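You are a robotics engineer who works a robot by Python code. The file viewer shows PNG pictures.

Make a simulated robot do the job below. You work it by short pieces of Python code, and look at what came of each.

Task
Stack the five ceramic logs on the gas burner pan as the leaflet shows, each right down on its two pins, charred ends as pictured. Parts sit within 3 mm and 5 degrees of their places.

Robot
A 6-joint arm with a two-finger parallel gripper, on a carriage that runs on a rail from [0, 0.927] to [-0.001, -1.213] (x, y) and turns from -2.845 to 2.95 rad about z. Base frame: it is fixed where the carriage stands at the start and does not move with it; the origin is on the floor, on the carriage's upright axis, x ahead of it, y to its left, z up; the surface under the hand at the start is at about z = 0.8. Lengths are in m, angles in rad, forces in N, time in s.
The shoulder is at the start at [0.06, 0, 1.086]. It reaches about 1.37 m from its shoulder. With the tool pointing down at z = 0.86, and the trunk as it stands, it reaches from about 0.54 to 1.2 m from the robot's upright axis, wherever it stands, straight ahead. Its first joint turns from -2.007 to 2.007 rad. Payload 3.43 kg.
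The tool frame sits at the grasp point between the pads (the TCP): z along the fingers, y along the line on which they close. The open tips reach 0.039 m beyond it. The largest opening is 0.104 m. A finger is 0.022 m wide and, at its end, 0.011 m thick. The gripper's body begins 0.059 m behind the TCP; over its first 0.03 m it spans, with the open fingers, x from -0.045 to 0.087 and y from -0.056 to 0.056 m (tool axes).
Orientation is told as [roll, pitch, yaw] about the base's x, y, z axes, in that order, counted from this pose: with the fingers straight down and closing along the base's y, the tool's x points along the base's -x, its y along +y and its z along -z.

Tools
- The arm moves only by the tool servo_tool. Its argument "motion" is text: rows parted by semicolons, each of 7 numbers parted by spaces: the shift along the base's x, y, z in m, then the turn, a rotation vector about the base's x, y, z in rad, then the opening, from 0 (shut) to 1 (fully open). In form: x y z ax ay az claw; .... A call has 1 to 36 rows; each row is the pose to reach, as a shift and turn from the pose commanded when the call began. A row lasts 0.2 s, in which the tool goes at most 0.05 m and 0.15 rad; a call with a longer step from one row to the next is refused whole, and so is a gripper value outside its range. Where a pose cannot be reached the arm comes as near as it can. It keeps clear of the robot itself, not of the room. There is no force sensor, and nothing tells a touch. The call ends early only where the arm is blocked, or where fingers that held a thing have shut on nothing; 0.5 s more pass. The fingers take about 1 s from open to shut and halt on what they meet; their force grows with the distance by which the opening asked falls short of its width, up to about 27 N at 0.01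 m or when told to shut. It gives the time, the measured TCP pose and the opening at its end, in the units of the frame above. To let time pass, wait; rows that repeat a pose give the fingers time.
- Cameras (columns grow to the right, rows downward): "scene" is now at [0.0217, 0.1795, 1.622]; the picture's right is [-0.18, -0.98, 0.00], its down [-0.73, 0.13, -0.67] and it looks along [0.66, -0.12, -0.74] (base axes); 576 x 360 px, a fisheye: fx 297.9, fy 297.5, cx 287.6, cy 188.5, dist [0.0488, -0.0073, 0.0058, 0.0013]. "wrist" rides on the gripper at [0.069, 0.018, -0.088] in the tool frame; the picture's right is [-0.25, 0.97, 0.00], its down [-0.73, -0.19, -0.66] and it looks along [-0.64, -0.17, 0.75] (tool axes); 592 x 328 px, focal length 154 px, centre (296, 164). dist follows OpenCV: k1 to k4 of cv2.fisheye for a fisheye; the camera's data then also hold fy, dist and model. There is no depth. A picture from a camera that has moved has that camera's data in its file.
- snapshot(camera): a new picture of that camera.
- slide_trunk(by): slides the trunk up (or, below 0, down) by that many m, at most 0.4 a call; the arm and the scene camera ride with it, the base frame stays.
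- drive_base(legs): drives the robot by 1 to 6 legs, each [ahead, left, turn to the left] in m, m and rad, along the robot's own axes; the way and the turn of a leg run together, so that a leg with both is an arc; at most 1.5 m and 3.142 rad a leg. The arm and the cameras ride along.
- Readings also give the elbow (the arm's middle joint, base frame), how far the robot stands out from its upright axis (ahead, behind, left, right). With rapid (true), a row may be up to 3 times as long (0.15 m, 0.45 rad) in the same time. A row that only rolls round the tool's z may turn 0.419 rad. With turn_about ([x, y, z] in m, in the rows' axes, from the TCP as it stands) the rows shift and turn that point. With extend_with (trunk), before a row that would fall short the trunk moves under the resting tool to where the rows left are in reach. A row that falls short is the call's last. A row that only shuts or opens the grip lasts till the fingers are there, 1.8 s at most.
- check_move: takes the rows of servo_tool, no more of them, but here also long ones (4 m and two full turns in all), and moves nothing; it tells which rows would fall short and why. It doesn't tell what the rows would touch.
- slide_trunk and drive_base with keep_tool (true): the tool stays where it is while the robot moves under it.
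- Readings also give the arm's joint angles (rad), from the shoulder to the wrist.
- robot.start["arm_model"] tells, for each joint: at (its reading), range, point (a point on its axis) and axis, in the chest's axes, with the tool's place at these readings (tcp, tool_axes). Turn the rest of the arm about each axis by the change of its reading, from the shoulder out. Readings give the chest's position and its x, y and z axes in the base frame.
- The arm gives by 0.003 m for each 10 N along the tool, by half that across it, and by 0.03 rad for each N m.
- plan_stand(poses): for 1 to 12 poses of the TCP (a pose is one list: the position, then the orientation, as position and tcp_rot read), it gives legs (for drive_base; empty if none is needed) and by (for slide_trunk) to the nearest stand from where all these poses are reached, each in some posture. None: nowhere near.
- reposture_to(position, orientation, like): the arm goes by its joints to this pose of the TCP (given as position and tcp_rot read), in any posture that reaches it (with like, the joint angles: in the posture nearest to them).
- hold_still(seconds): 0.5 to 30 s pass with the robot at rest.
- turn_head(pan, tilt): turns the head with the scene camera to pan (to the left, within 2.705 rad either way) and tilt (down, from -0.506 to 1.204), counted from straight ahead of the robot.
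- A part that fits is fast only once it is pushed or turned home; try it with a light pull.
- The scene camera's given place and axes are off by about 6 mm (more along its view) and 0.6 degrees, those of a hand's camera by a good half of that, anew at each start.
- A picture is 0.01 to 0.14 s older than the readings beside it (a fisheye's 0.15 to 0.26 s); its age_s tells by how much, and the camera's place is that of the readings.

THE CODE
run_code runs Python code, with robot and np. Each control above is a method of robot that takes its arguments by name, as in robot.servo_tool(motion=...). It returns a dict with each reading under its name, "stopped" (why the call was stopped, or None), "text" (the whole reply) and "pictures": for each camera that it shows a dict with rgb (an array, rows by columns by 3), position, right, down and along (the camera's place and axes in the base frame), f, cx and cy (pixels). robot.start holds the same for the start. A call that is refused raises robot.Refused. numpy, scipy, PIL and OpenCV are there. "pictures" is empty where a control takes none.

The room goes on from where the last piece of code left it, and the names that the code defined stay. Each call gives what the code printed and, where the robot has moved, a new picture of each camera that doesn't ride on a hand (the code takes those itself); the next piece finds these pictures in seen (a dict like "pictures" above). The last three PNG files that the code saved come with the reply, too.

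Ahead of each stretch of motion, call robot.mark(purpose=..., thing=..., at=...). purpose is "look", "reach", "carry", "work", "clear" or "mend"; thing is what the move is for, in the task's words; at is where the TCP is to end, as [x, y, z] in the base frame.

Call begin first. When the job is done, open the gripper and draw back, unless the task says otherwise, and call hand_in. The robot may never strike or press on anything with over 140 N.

Request:
begin()

```text
The code runs in /workdir/runs/start0.
time_s: 0.0
position: [0.6458, 0.0162, 1.1398]
tcp_rot: [-0.001, 0.0, -0.001]
finger_gap: 0.1039
joint angles: [-0.026, 0.37, 0.0, 2.187, 0.0, 0.583, 0.026]
elbow: [0.354, 0.0084, 1.7142]
trunk travel left (down, up): [-0.701, 0.289]
robot x, y, heading: [-0.0013, 0.0005, 0.001]
stands out: [0.705, 0.247, 1.157, 1.443]
chest position: [0.0005, 0.0008, 1.0859]
chest axes: [[1.0, 0.0, 0.0], [0.0, 1.0, 0.0], [0.0, 0.0, 1.0]]
head pan, tilt: [-0.183, 0.831]
at 0 s; pictures: scene
```

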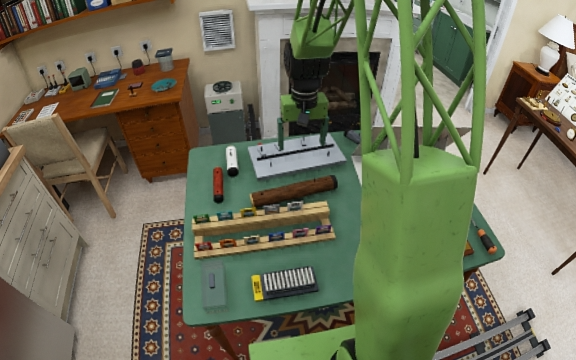

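```python
from PIL import Image
import cv2, json
print(robot.start.keys())
print(robot.start['arm_model'])
def save(p,name,s=2):
    im=Image.fromarray(p['rgb']); im=im.resize((im.width*s,im.height*s),Image.LANCZOS); im.save(name)
r=robot.snapshot(camera='wrist'); pw=r['pictures']['wrist']; print(r['text']); print({k:v for k,v in pw.items() if k!='rgb'})
r=robot.snapshot(camera='scene'); ps=r['pictures']['scene']; print({k:v for k,v in ps.items() if k!='rgb'})
save(pw,'w0.png',3); save(ps,'s0.png',3)
```

```text
dict_keys(['stopped', 'text', 'time_s', 'position', 'tcp_rot', 'finger_gap', 'joint angles', 'elbow', 'trunk travel left (down, up)', 'robot x, y, heading', 'stands out', 'chest position', 'chest axes', 'head pan, tilt', 'pictures', 'arm_model'])
{'at': [-0.02635, 0.37053, 0.0, 2.1876, 0.0, 0.58346, 0.02635], 'range': [[-1.95477, 1.95477], [-0.31416, 2.70526], [0.0, 0.0], [0.03491, 2.56563], [-2.86234, 2.86234], [-2.00713, 2.00713], [-3.00197, 3.00197]], 'point': [[0.06, 0.0, -0.1], [0.06, 0.0, 0.0], [0.1349, 0.002, 0.193], [0.353, 0.0077, 0.6264], [0.4728, 0.0109, 0.5291], [0.6451, 0.0155, 0.268], [0.6451, 0.0155, 0.198]], 'axis': [[0.0, 0.0, -1.0], [-0.0264, 0.9997, 0.0], [0.0, 0.0, 0.0], [-0.0264, 0.9997, 0.0], [0.5507, 0.0146, -0.8345], [-0.0265, 0.9996, 0.0], [0.0, 0.0, -1.0]], 'slides': [False, False, False, False, False, False, False], 'tcp': [0.6451, 0.0155, 0.0535], 'tool_axes': [[-1.0, -0.0001, 0.0], [-0.0001, 1.0, 0.0], [0.0, 0.0, -1.0]]}
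taken
{'position': array([0.5777, 0.0328, 1.227 ]), 'right': array([ 2.534e-01,  9.673e-01, -9.000e-04]), 'down': array([ 0.729 , -0.1903,  0.6576]), 'along': array([ 0.636 , -0.1673, -0.7534]), 'f': 153.9, 'cx': 296.0, 'cy': 164.0, 'age_s': 0.027}
{'position': array([0.0217, 0.1795, 1.622 ]), 'right': array([-0.1821, -0.9833,  0.    ]), 'down': array([-0.726 ,  0.1345, -0.6745]), 'along': array([ 0.6632, -0.1228, -0.7383]), 'f': 297.9, 'cx': 287.6, 'cy': 188.5, 'fy': 297.5, 'dist': array([ 0.0488, -0.0073,  0.0058,  0.0013]), 'model': 'fisheye', 'age_s': 0.204}
at 0 s; pictures: w0.png, s0.png
```

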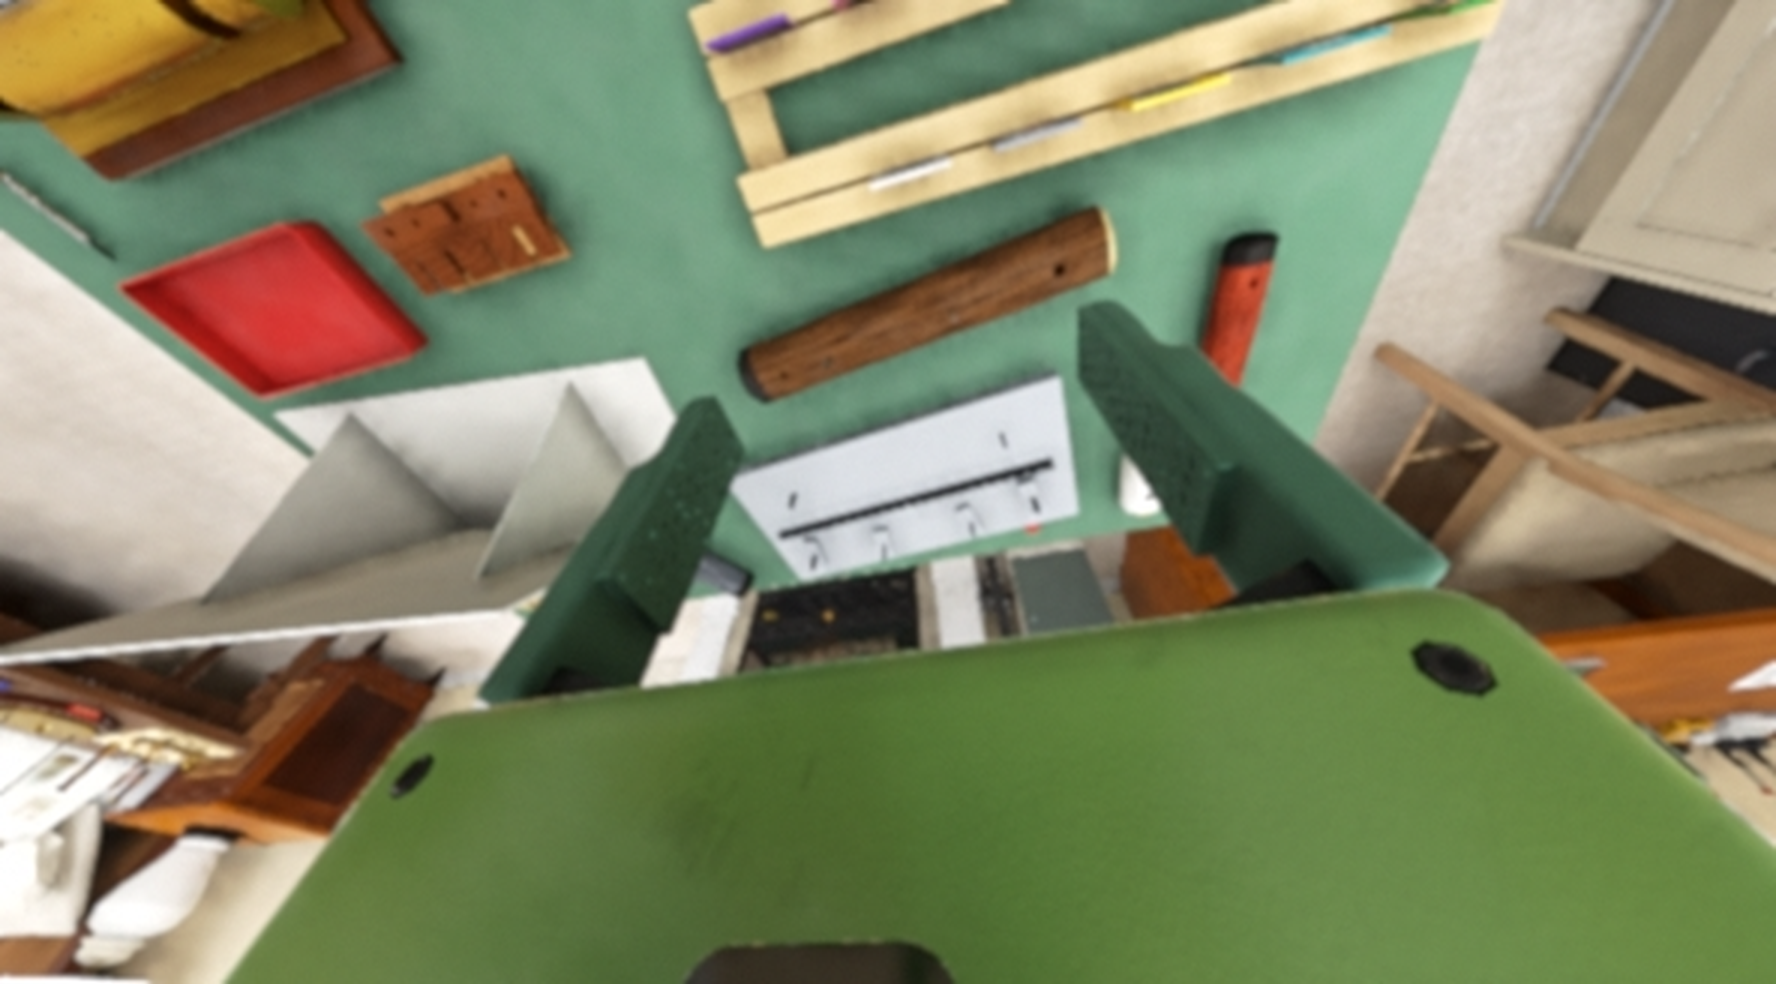

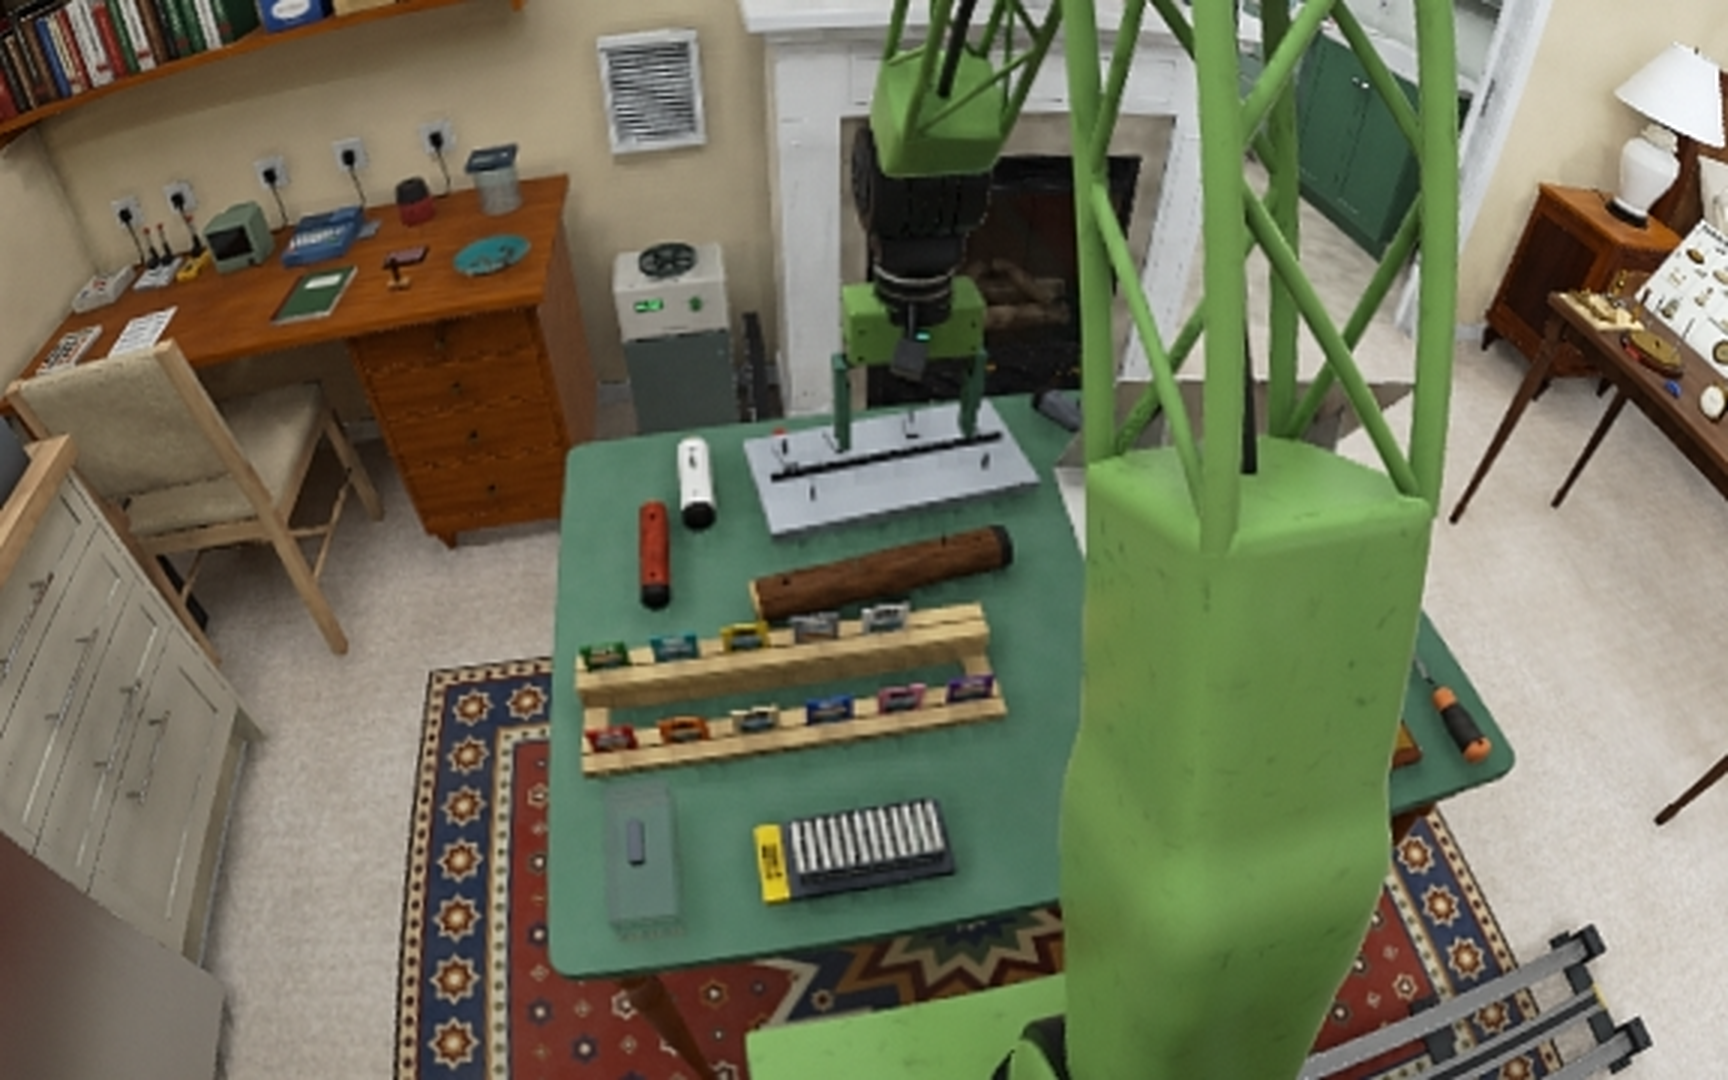

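```python
def ray(p,u,v):
    x=(u-p['cx'])/p['f']; y=(v-p['cy'])/p.get('fy',p['f'])
    if p.get('model')=='fisheye':
        td=np.hypot(x,y); k=p['dist']; t=td
        for _ in range(20):
            t2=t*t
            f=t*(1+k[0]*t2+k[1]*t2**2+k[2]*t2**3+k[3]*t2**4)-td
            df=1+3*k[0]*t2+5*k[1]*t2**2+7*k[2]*t2**3+9*k[3]*t2**4
            t-=f/df
        s=np.sin(t)/max(td,1e-12); d=np.array([x*s,y*s,np.cos(t)])
    else:
        d=np.array([x,y,1.]); d/=np.linalg.norm(d)
    R=np.array([p['right'],p['down'],p['along']]).T
    return R@d
def onz(p,u,v,z):
    d=ray(p,u,v); o=np.array(p['position']); return o+d*(z-o[2])/d[2]
def proj(p,P):
    P=np.asarray(P,float); R=np.array([p['right'],p['down'],p['along']])
    c=(P-np.array(p['position']))@R.T
    if p.get('model')=='fisheye':
        r=np.hypot(c[...,0],c[...,1]); t=np.arctan2(r,c[...,2]); k=p['dist']; t2=t*t
        td=t*(1+k[0]*t2+k[1]*t2**2+k[2]*t2**3+k[3]*t2**4)
        x=c[...,0]/np.maximum(r,1e-12)*td; y=c[...,1]/np.maximum(r,1e-12)*td
    else:
        zz=np.where(c[...,2]>1e-6,c[...,2],1e-6)
        x=c[...,0]/zz; y=c[...,1]/zz
    return np.stack([p['cx']+p['f']*x,p['cy']+p.get('fy',p['f'])*y],-1)
def tri(obs):
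    A=np.zeros((3,3)); b=np.zeros(3)
    for p,u,v in obs:
        d=ray(p,u,v); M=np.eye(3)-np.outer(d,d); A+=M; b+=M@np.array(p['position'])
    X=np.linalg.solve(A,b)
    return X,[np.round(proj(p,X)-[u,v],2) for p,u,v in obs]
def crop(p,box,s,name):
    im=Image.fromarray(p['rgb']).crop(box); im=im.resize((im.width*s,im.height*s),Image.BICUBIC); im.save(name)
np.set_printoptions(precision=4,suppress=True)
f3=lambda a:(a+0.5)/3-0.5
for n,(u,v) in dict(base1=(275,412),base2=(643,358),g1=(352,415),g2=(570,383),g1b=(460,528),pan1=(1060,375),pan2=(1079,513),pan3=(803,581),logL=(1110,240),logR=(750,375)).items():
    print(n,onz(pw,f3(u),f3(v),0.8))
for n,(u,v) in dict(pan1=(772,533),pan2=(743,440),pan3=(990,400),pan4=(1040,480),t1=(552,975),t2=(1515,770),t3=(567,445),grey=(1040,400)).items():
    print(n,onz(ps,f3(u),f3(v),0.8))
print(tri([(pw,f3(1060),f3(375)),(ps,f3(772),f3(533))]))
print(tri([(pw,f3(1079),f3(513)),(ps,f3(743),f3(440))]))
print(tri([(pw,f3(803),f3(581)),(ps,f3(990),f3(400))]))
crop(ps,(200,110,400,230),8,'a.png'); crop(ps,(330,100,510,220),8,'b.png'); crop(pw,(0,100,280,260),6,'c.png')
```

```text
base1 [ 0.6619 -0.6662  0.8   ]
base2 [ 0.7077 -0.2505  0.8   ]
g1 [ 0.6856 -0.5904  0.8   ]
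g2 [ 0.7126 -0.3383  0.8   ]
g1b [ 0.8547 -0.6238  0.8   ]
pan1 [0.8295 0.1438 0.8   ]
pan2 [1.0321 0.1638 0.8   ]
pan3 [ 1.0726 -0.2282  0.8   ]
logL [0.7148 0.1861 0.8   ]
logR [ 0.7508 -0.1572  0.8   ]
pan1 [0.8396 0.1489 0.8   ]
pan2 [1.0365 0.1696 0.8   ]
pan3 [ 1.0648 -0.2101  0.8   ]
pan4 [ 0.8757 -0.2273  0.8   ]
t1 [0.3002 0.4268 0.8   ]
t2 [ 0.2918 -0.6658  0.8   ]
t3 [1.0811 0.4317 0.8   ]
grey [ 1.0528 -0.2876  0.8   ]
(array([0.8303, 0.1461, 0.8048]), [array([1.25, 0.81]), array([0.89, 0.71])])
(array([1.0503, 0.1691, 0.786 ]), [array([0.23, 0.54]), array([0.15, 0.48])])
(array([ 0.9953, -0.186 ,  0.8606]), [array([ 0.6 , -1.35]), array([ 0.53, -1.15])])
at 0 s; pictures: a.png, b.png, c.png
```

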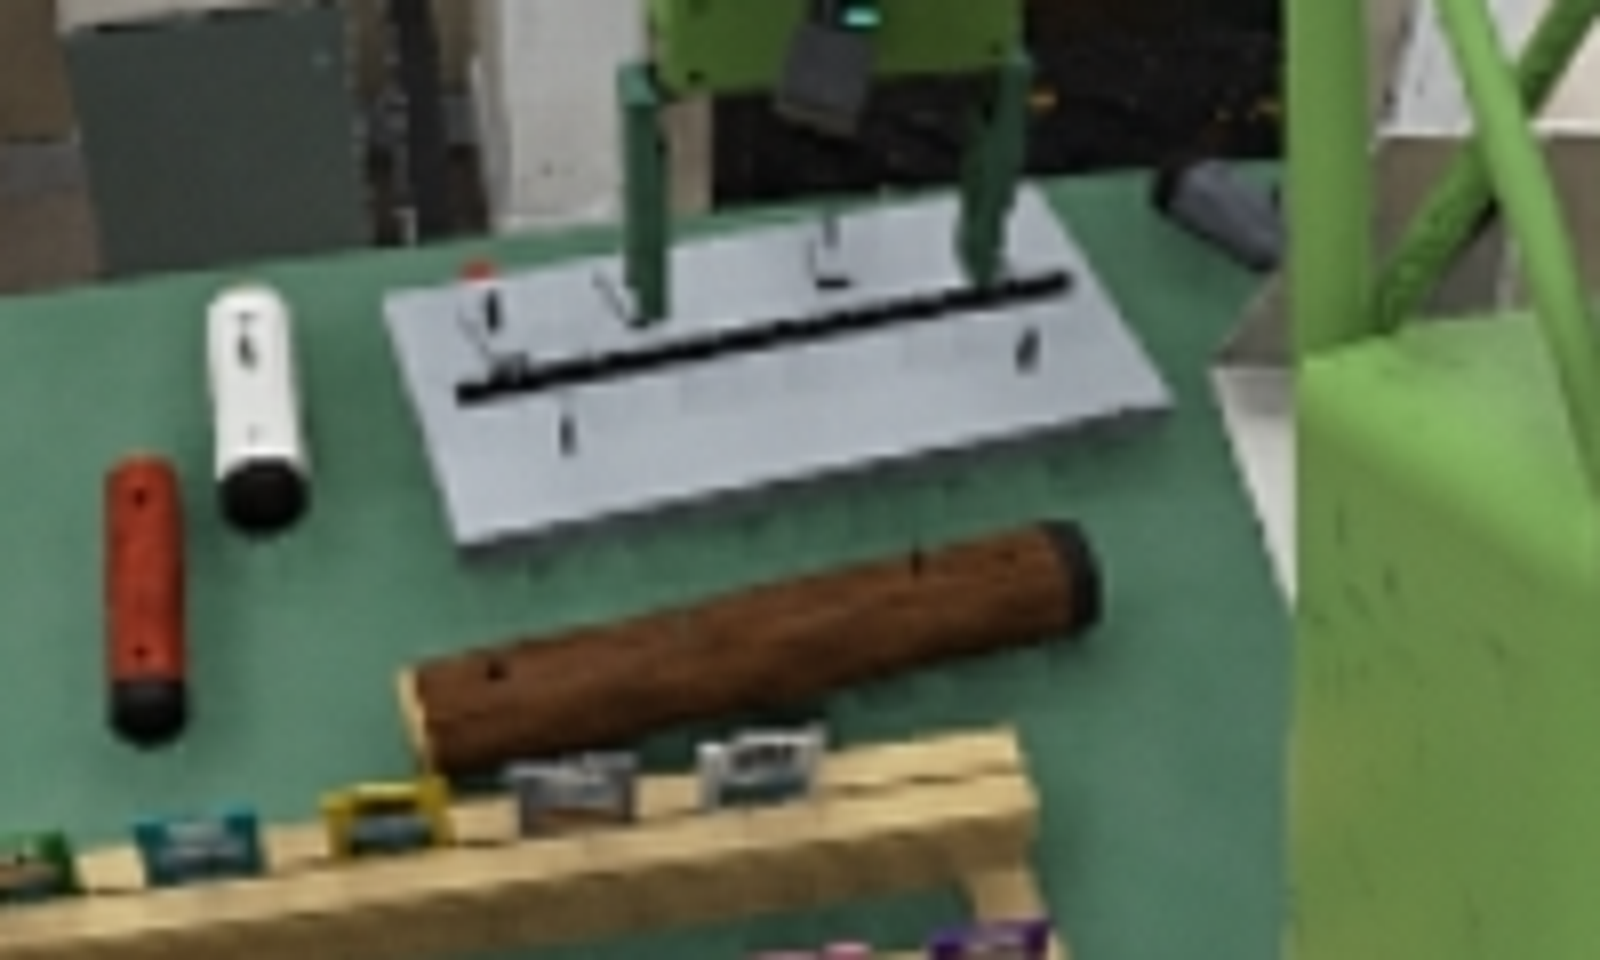

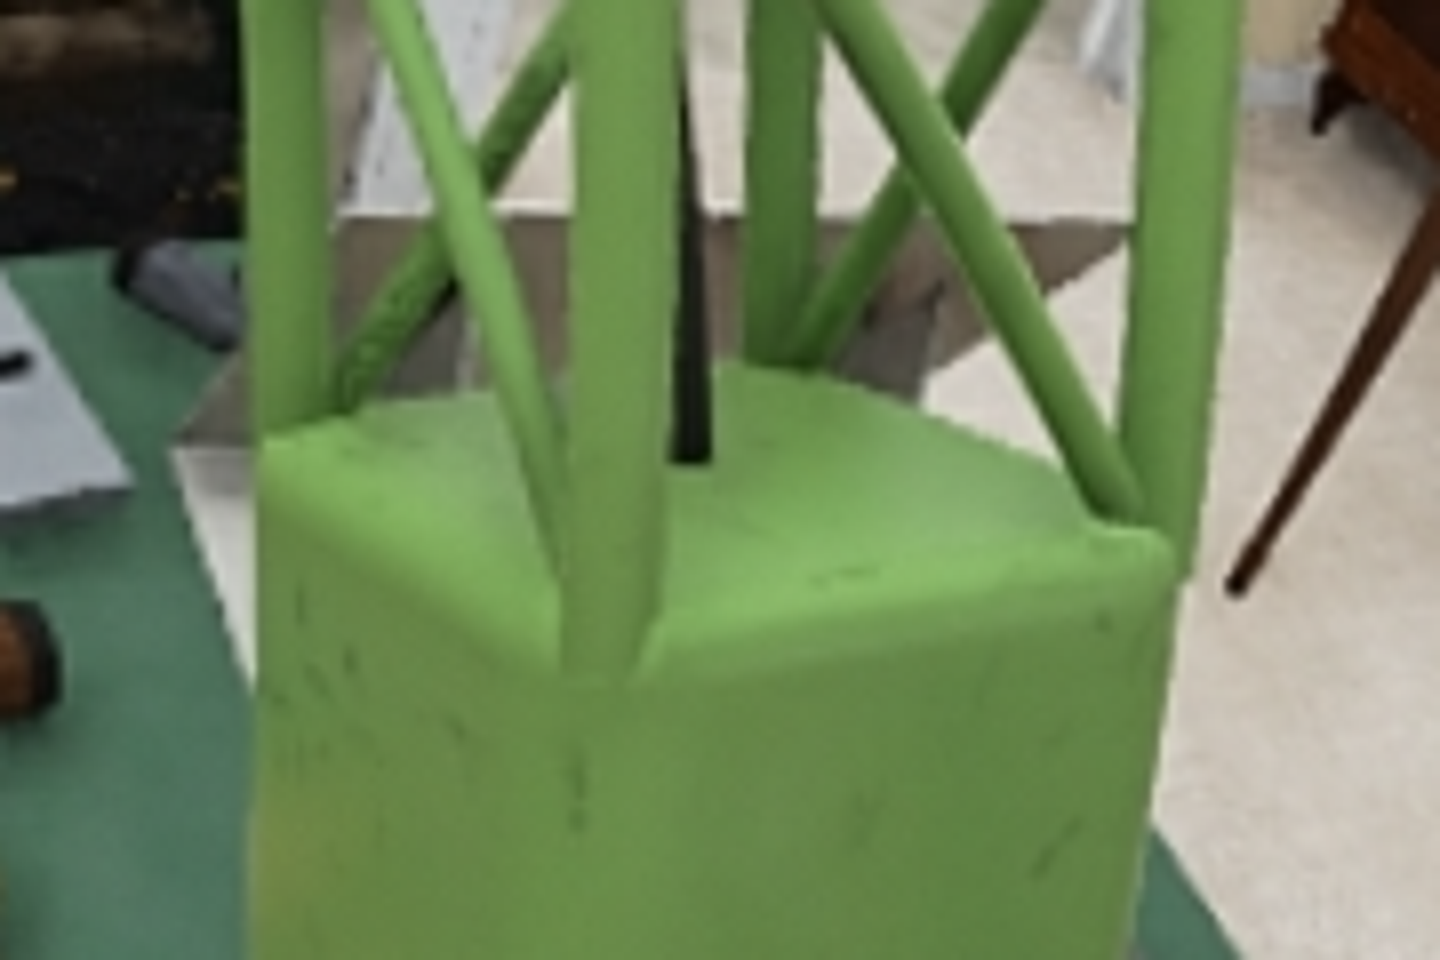

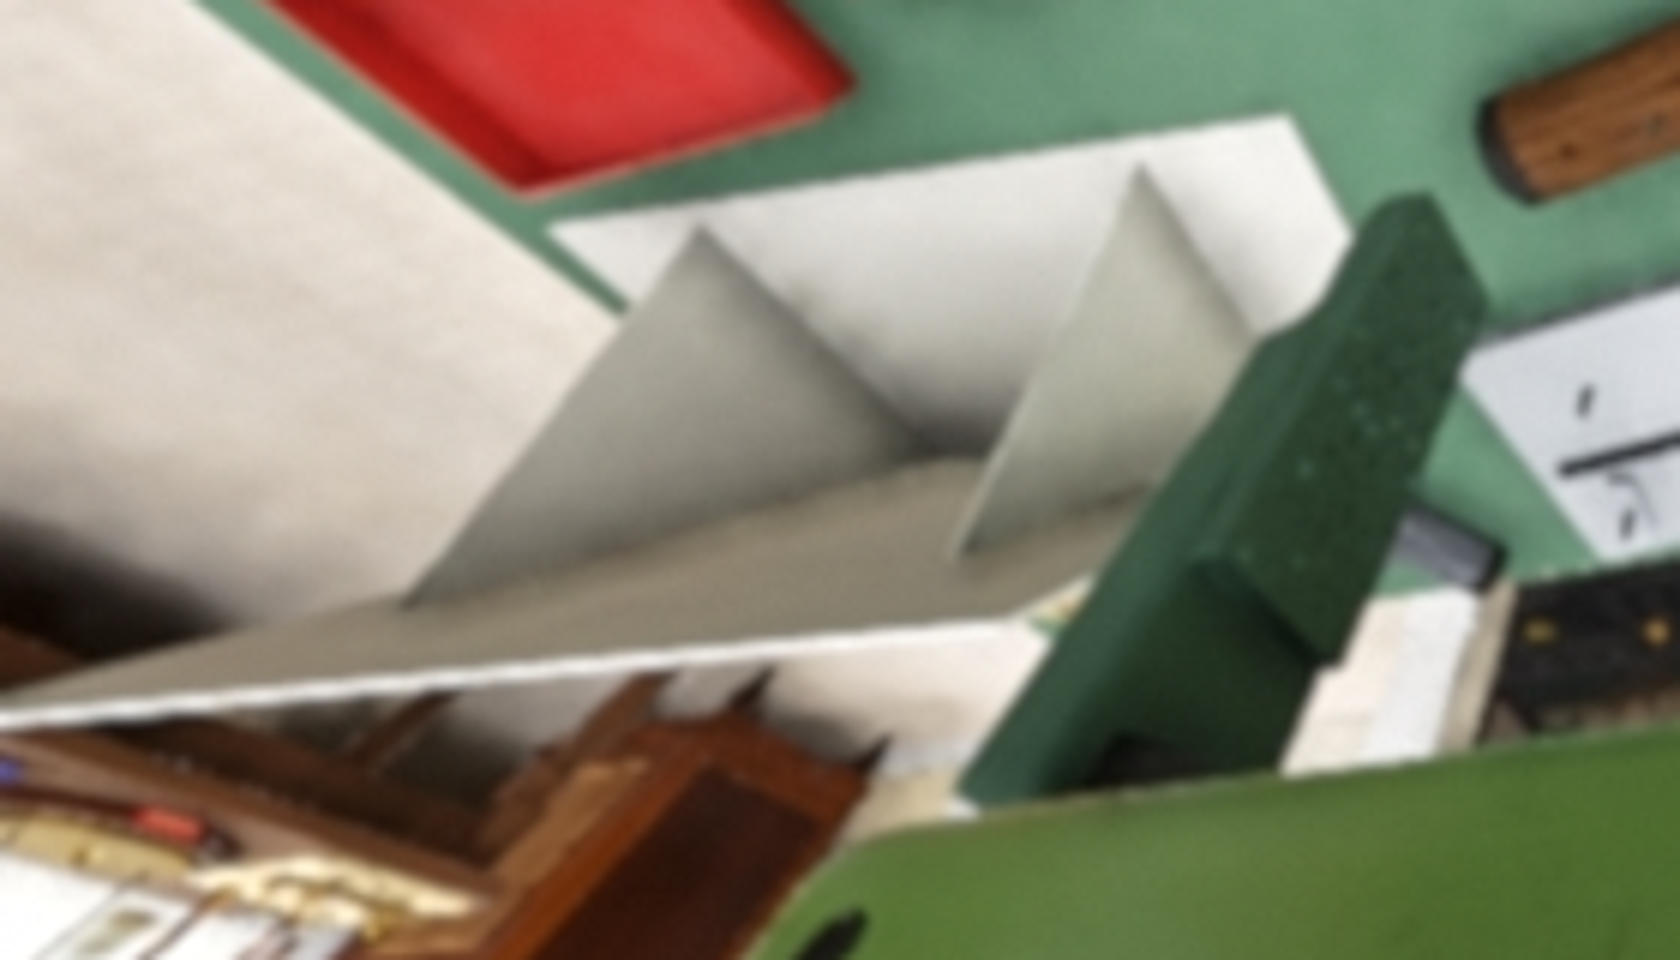

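```python
print(tri([(pw,169.5,202.5),(ps,372,127)]))
X,_=tri([(pw,169.5,202.5),(ps,372,127)])
print(onz(ps,472,127.3,X[2]), onz(ps,330+175/8-.5,100+445/8-.5,0.8))
print(onz(ps,330+120/8,100+262/8,0.82),onz(ps,330+240/8,100+310/8,0.82))
print(onz(pw,1060/6,100+605/6,0.82))
help(robot.check_move)
print([m for m in dir(robot) if not m.startswith('_')])
```

```text
(array([ 0.7359, -0.2311,  1.071 ]), [array([ 0.34, -1.54]), array([ 0.06, -0.79])])
[ 0.6915 -0.6273  1.071 ] [ 0.8997 -0.2583  0.8   ]
[ 1.0304 -0.2707  0.82  ] [ 0.9779 -0.3241  0.82  ]
[ 0.9975 -0.6255  0.82  ]
Help on function call in module __main__:

call(**given)

['Refused', 'start']
at 0 s; pictures: none, as the robot has not moved
```

```python
from scipy.spatial.transform import Rotation as Rot, Slerp
import pickle
R0=np.diag([-1.,1,-1])
def Rrpy(r,p,y): return Rot.from_euler('xyz',[r,p,y]).as_matrix()@R0
def Ryaw(yaw,tilt=0.,roll=0.):  # tilt>0: fingers swing toward the side the camera looks at
    return Rot.from_euler('z',yaw).as_matrix()@Rot.from_euler('y',-tilt).as_matrix()@Rot.from_euler('x',roll).as_matrix()@R0
cmd=dict(p=np.array([0.6451,0.0155,1.1395]),R=R0.copy(),g=1.0)
D=np.deg2rad
def rows_for(way,vmax=0.04,wmax=0.12,ease=True):
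    # way: list of (p,R,g); smooth path through them
    P=[cmd['p']]+[np.array(w[0],float) for w in way]; Rs=[cmd['R']]+[w[1] for w in way]; G=[cmd['g']]+[w[2] for w in way]
    seg=[max(np.linalg.norm(P[i+1]-P[i])/vmax,Rot.from_matrix(Rs[i+1]@Rs[i].T).magnitude()/wmax,1e-3) for i in range(len(way))]
    S=np.r_[0,np.cumsum(seg)]; T=S[-1]
    if ease and T>1:
        n=int(np.ceil(T+1.2)); w=np.ones(n); w[0]=0.5; w[-1]=0.35
        s=np.cumsum(w)/w.sum()*T
    else:
        n=int(np.ceil(T)); s=np.arange(1,n+1)/n*T
    sl=Slerp(S,Rot.from_matrix(np.array(Rs))); rows=[]
    for t in np.minimum(s,T):
        p=np.array([np.interp(t,S,[q[k] for q in P]) for k in range(3)])
        rv=Rot.from_matrix(sl(t).as_matrix()@cmd['R'].T).as_rotvec()
        rows.append(np.r_[p-cmd['p'],rv,np.interp(t,S,G)])
    return rows
def fmt(rows): return '; '.join(' '.join('%.5f'%x for x in r) for r in rows)
last=robot.start
def move(way,**k):
    global last
    rows=rows_for(way,**k)
    r=robot.servo_tool(motion=fmt(rows)); last=r
    cmd.update(p=np.array(way[-1][0],float),R=way[-1][1],g=way[-1][2])
    e=Rot.from_matrix(Rrpy(*r['tcp_rot'])@cmd['R'].T).as_rotvec()
    print('rows',len(rows),'stopped',r['stopped'],'pos',r['position'],'err mm',np.round((np.array(r['position'])-cmd['p'])*1000,1),'rot err',np.round(e,4),'gap',r['finger_gap'])
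    return r
def check(way,**k): print(robot.check_move(motion=fmt(rows_for(way,**k)))['text'])
V=[]
def snap(name=None,s=3):
    r=robot.snapshot(camera='wrist'); p=dict(r['pictures']['wrist'])
    p['cmd']=dict(cmd); p['read']={k:v for k,v in last.items() if k not in('pictures','text','arm_model')}
    V.append(p); i=len(V)-1
    save(p,name or 'w%d.png'%i,s); pickle.dump(V,open('V.pkl','wb')); print('view',i); return p
pw['cmd']=dict(cmd); pw['read']={k:v for k,v in last.items() if k not in('pictures','text','arm_model')}; V.append(pw)
SC=[ps]
W=[([0.78,0.01,1.02],Ryaw(D(-12)),1.0),([0.93,-0.06,1.0],Ryaw(D(-65)),1.0),([1.0,-0.28,1.02],Ryaw(D(-125),D(5)),1.0),([0.97,-0.44,1.05],Ryaw(D(-170),D(20)),1.0)]
check(W,vmax=0.1,wmax=0.3)
robot.mark(purpose='look',thing='leaflet',at=[0.97,-0.44,1.05])
r=move(W[:1]); print(r['text']); print(r['pictures'].keys()); snap()
```

```text
would fall short: row 12, 13 (row 12: the arm would meet the robot's body; short by 0.025 m and 0.122 rad; no clear posture reaches the last pose from here; it does with the tool turned by [-0.244, -0.035, 0.087] rad about the base axes; with extend_with the robot looks for a place from which the rows are in reach)
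rows 6 stopped None pos [0.7779, 0.0141, 1.0221] err mm [-2.1  4.1  2.1] rot err [-0.0031  0.0047 -0.0016] gap 0.1039
time_s: 1.7
position: [0.7779, 0.0141, 1.0221]
tcp_rot: [-0.004, 0.004, -0.211]
finger_gap: 0.1039
joint angles: [-0.019, 0.641, 0.0, 1.979, -0.005, 0.525, 0.234]
elbow: [0.5107, 0.0068, 1.6105]
joints allow a turn about the tool's z of: [2.793, -3.142]
trunk travel left (down, up): [-0.701, 0.289]
robot x, y, heading: [-0.0013, 0.0005, 0.001]
stands out: [0.838, 0.247, 1.157, 1.443]
chest position: [0.0003, 0.0008, 1.0859]
chest axes: [[1.0, 0.0, 0.0002], [0.0, 1.0, 0.0], [-0.0002, 0.0, 1.0]]
head pan, tilt: [-0.183, 0.831]
dict_keys([])
view 1
at 2 s; pictures: scene, w1.png
```

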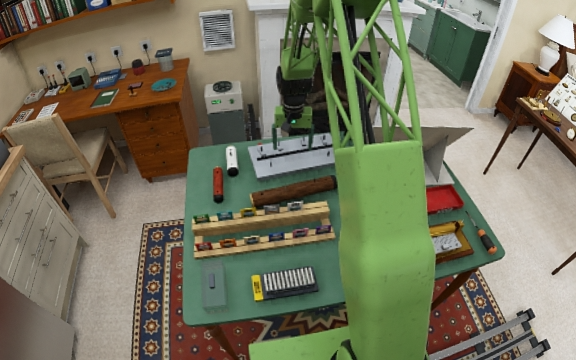

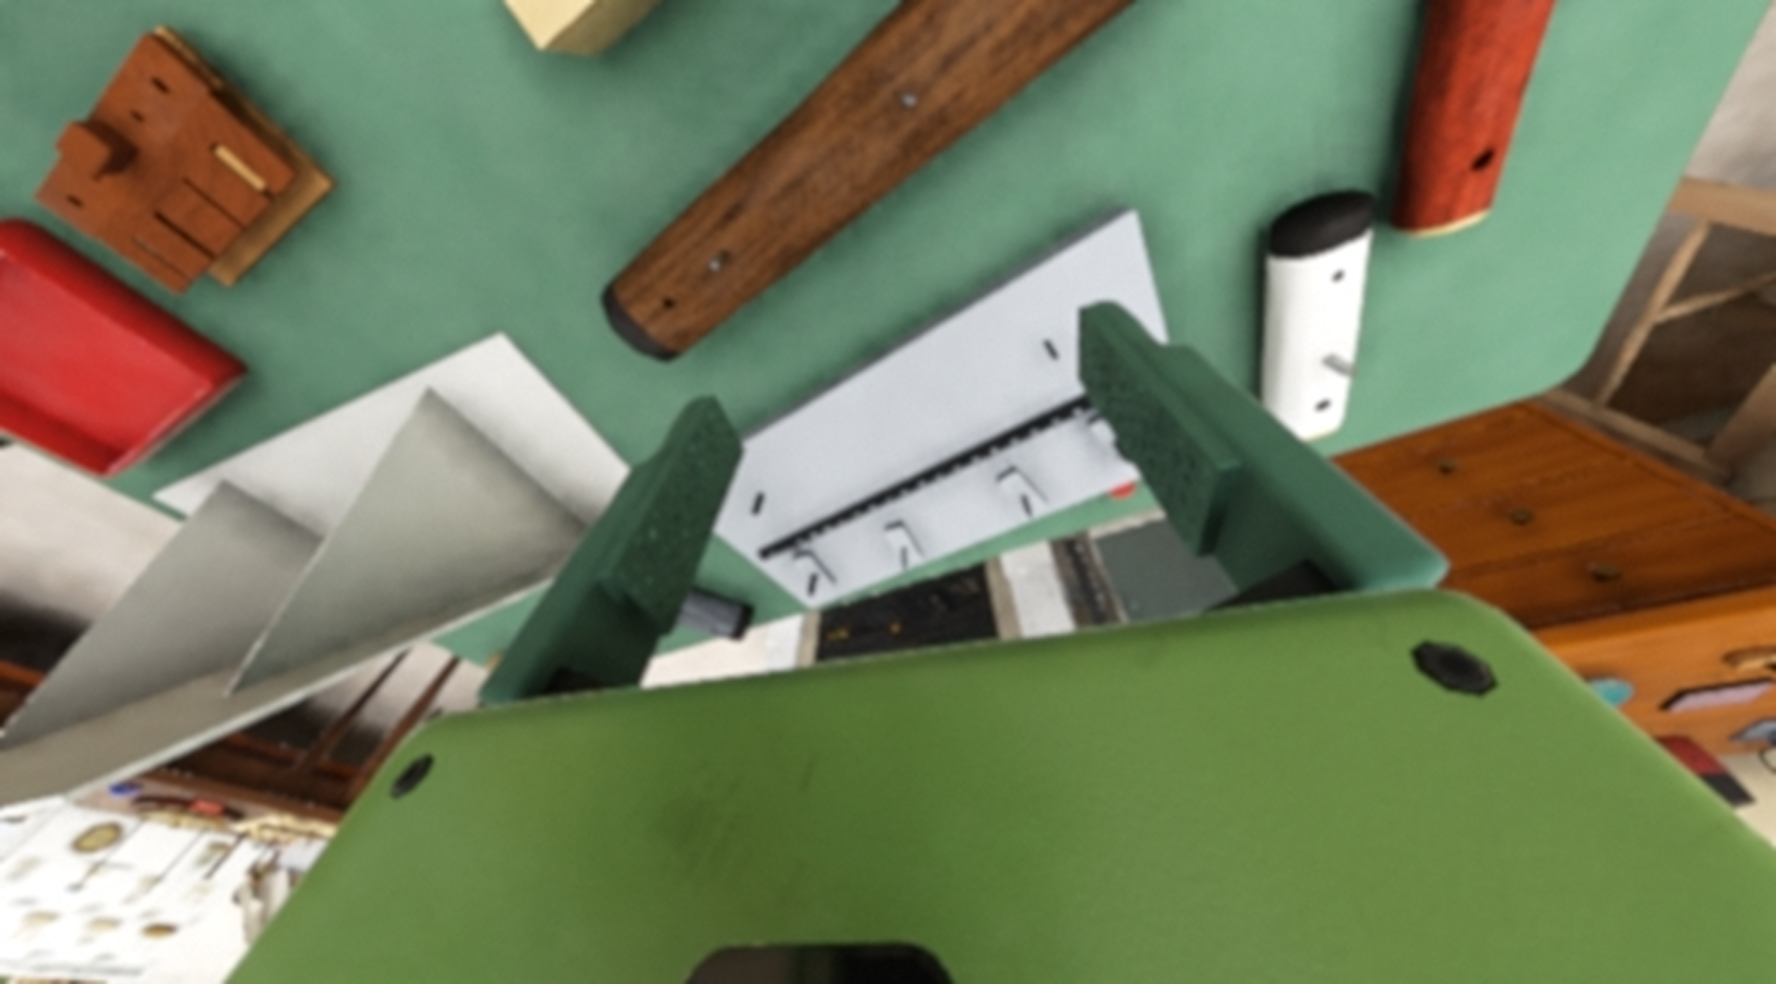

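```python
AM=robot.start['arm_model']
def fk(q,chest=np.array([0,0,1.086]),CA=np.eye(3)):
    R=np.eye(3); t=np.zeros(3)
    for i in range(7):
        a=np.array(AM['axis'][i]); 
        if np.linalg.norm(a)<.5: continue
        a=a/np.linalg.norm(a); pt=np.array(AM['point'][i])
        Ri=Rot.from_rotvec(a*(q[i]-AM['at'][i])).as_matrix()
        t=t+R@(pt-Ri@pt); R=R@Ri
    return chest+CA@(R@np.array(AM['tcp'])+t), CA@R@np.array(AM['tool_axes']).T
print(fk(last['joint angles']))
p=robot.snapshot(camera='wrist'); print(p.keys()); p=p['pictures']['wrist']
for q in (V[0],V[1],p):
    rd=q.get('read',V[1]['read']); Rt=Rrpy(*rd['tcp_rot'])
    print(q['position'],Rt.T@(q['position']-np.array(rd['position'])),Rt.T@q['right'],Rt.T@q['along'])
print(last['position'],last['tcp_rot'],last['joint angles'])
```

```text
(array([0.7784, 0.0132, 1.021 ]), array([[-0.9779,  0.209 , -0.0034],
       [ 0.209 ,  0.9779, -0.0026],
       [ 0.0027, -0.0032, -1.    ]]))
dict_keys(['stopped', 'text', 'taken', 'pictures'])
[0.5777 0.0328 1.227 ] [ 0.0681  0.0164 -0.0872] [-0.2524  0.9676 -0.0001] [-0.6362 -0.1659  0.7536]
[0.7144 0.0444 1.1087] [ 0.0688  0.016  -0.0864] [-0.2538  0.9673 -0.0017] [-0.637  -0.1658  0.7528]
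[0.7144 0.0444 1.1087] [ 0.0688  0.016  -0.0864] [-0.2538  0.9673 -0.0017] [-0.637  -0.1658  0.7528]
[0.7779, 0.0141, 1.0221] [-0.004, 0.004, -0.211] [-0.019, 0.641, 0.0, 1.979, -0.005, 0.525, 0.234]
at 2 s; pictures: none, as the robot has not moved
```

```python
SC.append(seen['scene'])
r=move(W[1:2]); print(r['joint angles'],fk(r['joint angles'])[0]); snap()
```

```text
rows 9 stopped None pos [0.9271, -0.0589, 1.0009] err mm [-2.9  1.1  0.9] rot err [-0.0008  0.0018 -0.0025] gap 0.1039
[0.068, 0.81, 0.0, 1.609, -0.002, 0.724, 1.068] [ 0.9285 -0.0593  0.9993]
view 2
at 4 s; pictures: scene, w2.png
```

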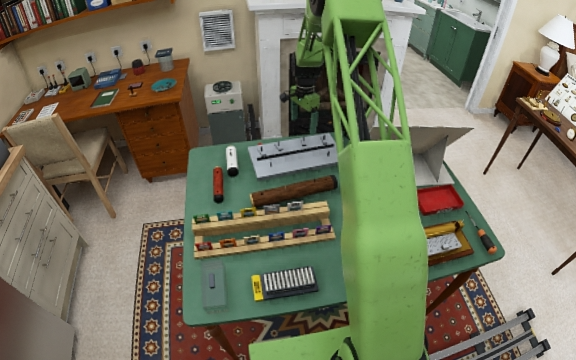

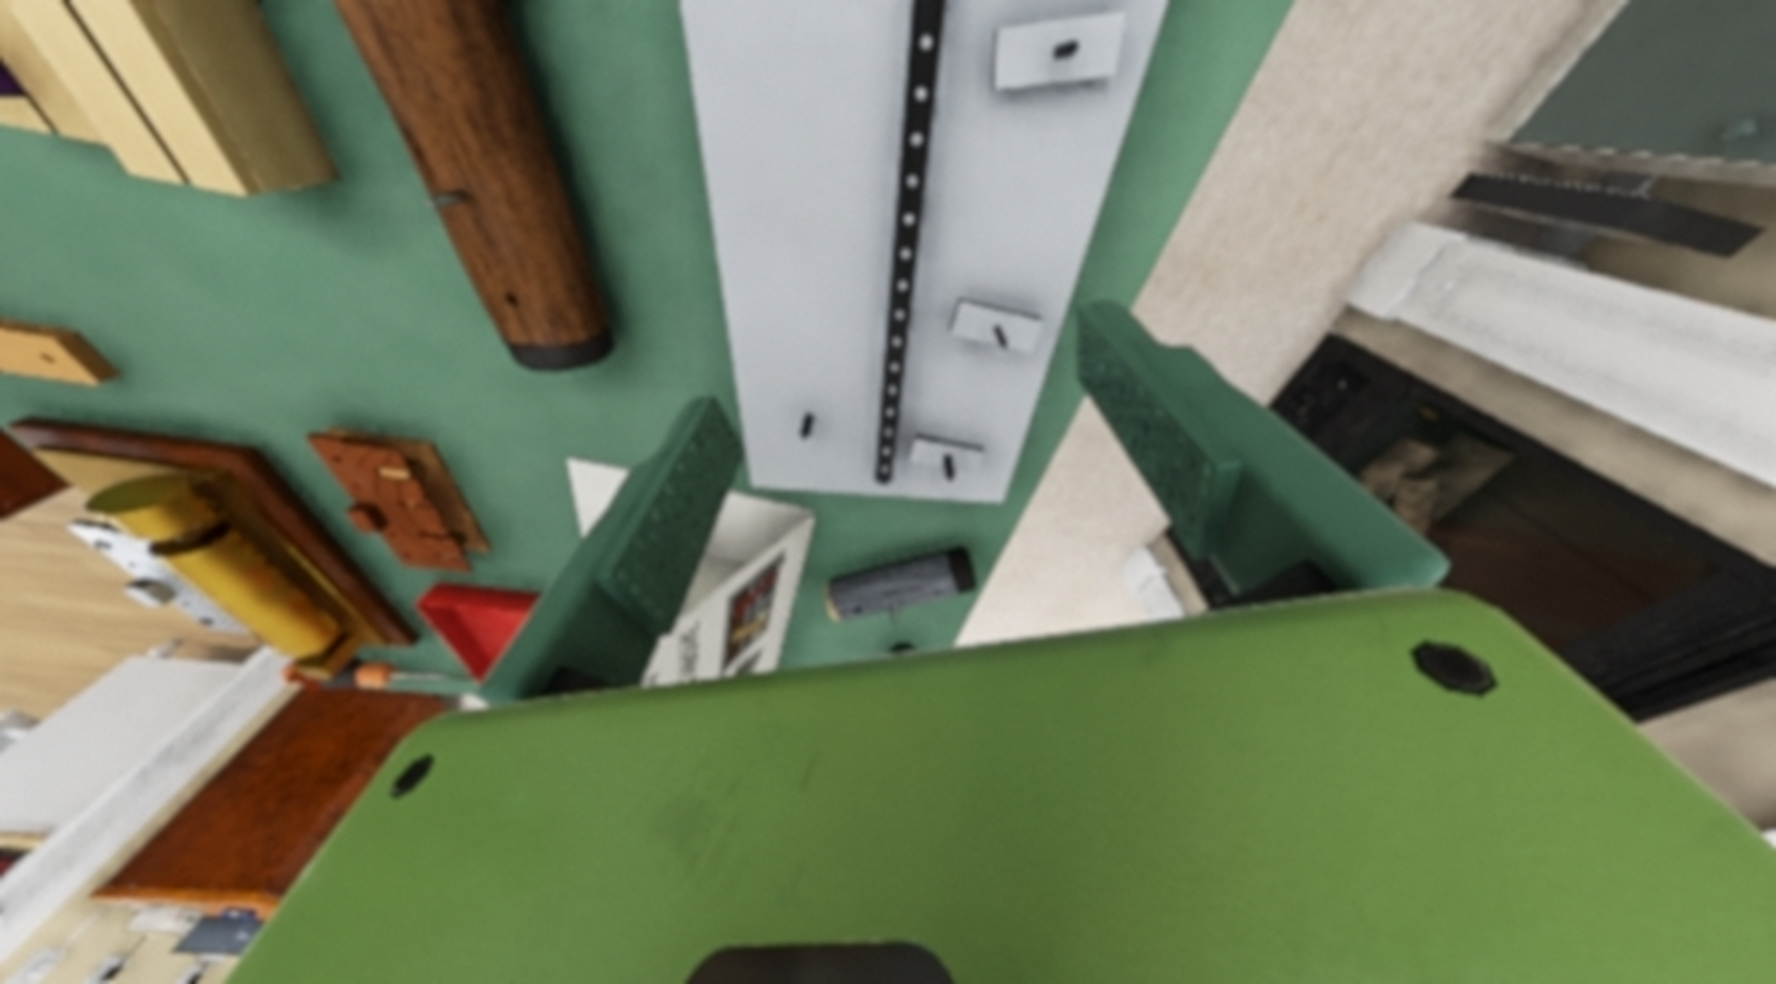

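```python
SC.append(seen['scene'])
from scipy.optimize import least_squares
def ik(p,R,q0=None,chest=np.array([0,0,1.086])):
    q0=np.array(last['joint angles'] if q0 is None else q0,float); idx=[0,1,3,4,5,6]
    def f(x):
        q=q0.copy(); q[idx]=x; t,Rr=fk(q,chest)
        return np.r_[t-p,0.3*Rot.from_matrix(Rr@R.T).as_rotvec()]
    s=least_squares(f,q0[idx]); q=q0.copy(); q[idx]=s.x; return q,np.abs(s.fun).max()
def joints(q,chest=np.array([0,0,1.086])):
    R=np.eye(3); t=np.zeros(3); out=[]
    for i in range(7):
        a=np.array(AM['axis'][i]); pt=np.array(AM['point'][i]); out.append(chest+R@pt+t)
        if np.linalg.norm(a)<.5: continue
        Ri=Rot.from_rotvec(a/np.linalg.norm(a)*(q[i]-AM['at'][i])).as_matrix(); t=t+R@(pt-Ri@pt); R=R@Ri
    return np.array(out)
BT=np.array([[0.736,-0.231,1.075],[0.69,-0.635,1.075]]); BB=np.array([[0.9,-0.255,0.8],[0.855,-0.66,0.8]])
BP=np.array([(BT[0]*(1-a)+BT[1]*a)*(1-b)+(BB[0]*(1-a)+BB[1]*a)*b for a in np.linspace(0,1,41) for b in np.linspace(0,1,31)])
from scipy.spatial.distance import cdist
def clear(p,R,chest=np.array([0,0,1.086]),q0=None):
    q,e=ik(np.array(p),R,q0,chest); J=joints(q,chest)
    return np.round(q,2),round(e,4),'forearm',cdist(np.linspace(J[3],J[5],40),BP).min().round(3),'hand',cdist(np.linspace(J[5],np.array(p)+R[:,2]*0.039,30),BP).min().round(3)
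print(joints(last['joint angles']))
for w in W[2:]: print(clear(w[0],w[1]))
for yaw,t,pp in [(-170,20,[0.97,-0.44,1.05]),(-170,10,[0.97,-0.44,1.05]),(-150,15,[0.97,-0.40,1.05]),(-170,20,[0.93,-0.44,1.05]),(-170,0,[0.97,-0.44,1.08])]:
    print(yaw,t,clear(pp,Ryaw(D(yaw),D(t)))); check([W[2],(pp,Ryaw(D(yaw),D(t)),1)],vmax=0.1,wmax=0.3)
```

```text
[[ 0.06    0.      0.986 ]
 [ 0.06    0.      1.086 ]
 [ 0.2096 -0.0102  1.2288]
 [ 0.5905 -0.0361  1.5282]
 [ 0.7224 -0.0451  1.4484]
 [ 0.9288 -0.0591  1.2138]
 [ 0.9287 -0.0592  1.1438]]
(array([ 0.27,  0.94,  0.  ,  1.24, -0.1 ,  0.99,  1.96]), np.float64(0.0), 'forearm', np.float64(0.275), 'hand', np.float64(0.18))
(array([ 0.41,  1.07,  0.  ,  0.88, -0.19,  1.49,  2.6 ]), np.float64(0.0), 'forearm', np.float64(0.263), 'hand', np.float64(0.176))
-170 20 (array([ 0.41,  1.07,  0.  ,  0.88, -0.19,  1.49,  2.6 ]), np.float64(0.0), 'forearm', np.float64(0.263), 'hand', np.float64(0.176))
would fall short: row 7, 8 (row 7: the arm would meet the robot's body; short by 0.025 m and 0.122 rad; no clear posture reaches the last pose from here; it does with the tool turned by [-0.244, -0.035, 0.087] rad about the base axes; with extend_with the robot looks for a place from which the rows are in reach)
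-170 10 (array([ 0.43,  1.  ,  0.  ,  1.02, -0.1 ,  1.27,  2.58]), np.float64(0.0), 'forearm', np.float64(0.278), 'hand', np.float64(0.181))
would fall short: row 7, 8 (row 7: the arm would meet the robot's body; short by 0.041 m and 0.209 rad; no clear posture reaches the last pose from here; it does with the tool turned by [-0.506, -0.087, 0.087] rad about the base axes; with extend_with the robot looks for a place from which the rows are in reach)
-150 15 (array([ 0.37,  0.98,  0.  ,  1.08, -0.21,  1.26,  2.33]), np.float64(0.0), 'forearm', np.float64(0.283), 'hand', np.float64(0.176))
every row is in reach
-170 20 (array([ 0.43,  1.  ,  0.  ,  1.05, -0.2 ,  1.39,  2.61]), np.float64(0.0), 'forearm', np.float64(0.273), 'hand', np.float64(0.142))
would fall short: row 7, 8 (row 7: the arm would meet the robot's body; short by 0.038 m and 0.175 rad; no clear posture reaches the last pose from here; it does with the tool turned by [-0.489, -0.087, 0.175] rad about the base axes; with extend_with the robot looks for a place from which the rows are in reach)
-170 0 (array([0.45, 0.93, 0.  , 1.12, 0.  , 1.1 , 2.52]), np.float64(0.0), 'forearm', np.float64(0.301), 'hand', np.float64(0.202))
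would fall short: row 7, 8 (row 7: the arm would meet the robot's body; short by 0.058 m and 0.262 rad; no clear posture reaches the last pose from here; it does with the tool turned by [-0.524, -0.087, 0.0] rad about the base axes; with extend_with the robot looks for a place from which the rows are in reach)
at 4 s; pictures: scene
```

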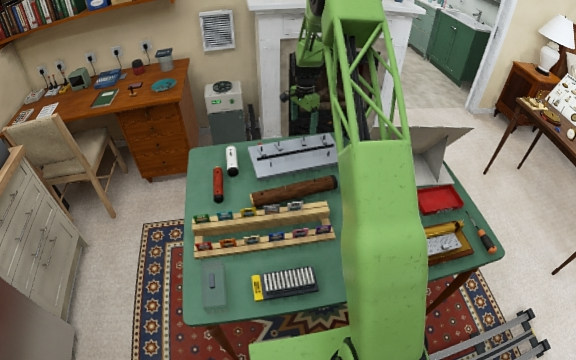

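```python
robot.mark(purpose='look',thing='leaflet',at=[0.98,-0.29,1.02])
w=[([0.98,-0.29,1.02],Ryaw(D(-125),D(8)),1.0)]
check(w); r=move(w); print(r['joint angles'],fk(r['joint angles'])[0]); snap()
```

```text
every row is in reach
rows 10 stopped None pos [0.9779, -0.2917, 1.0193] err mm [-2.1 -1.7 -0.7] rot err [-0.0002  0.0038  0.0032] gap 0.1039
[0.278, 0.918, 0.0, 1.288, -0.159, 0.99, 1.993] [ 0.9791 -0.2917  1.0203]
view 3
at 6 s; pictures: scene, w3.png
```

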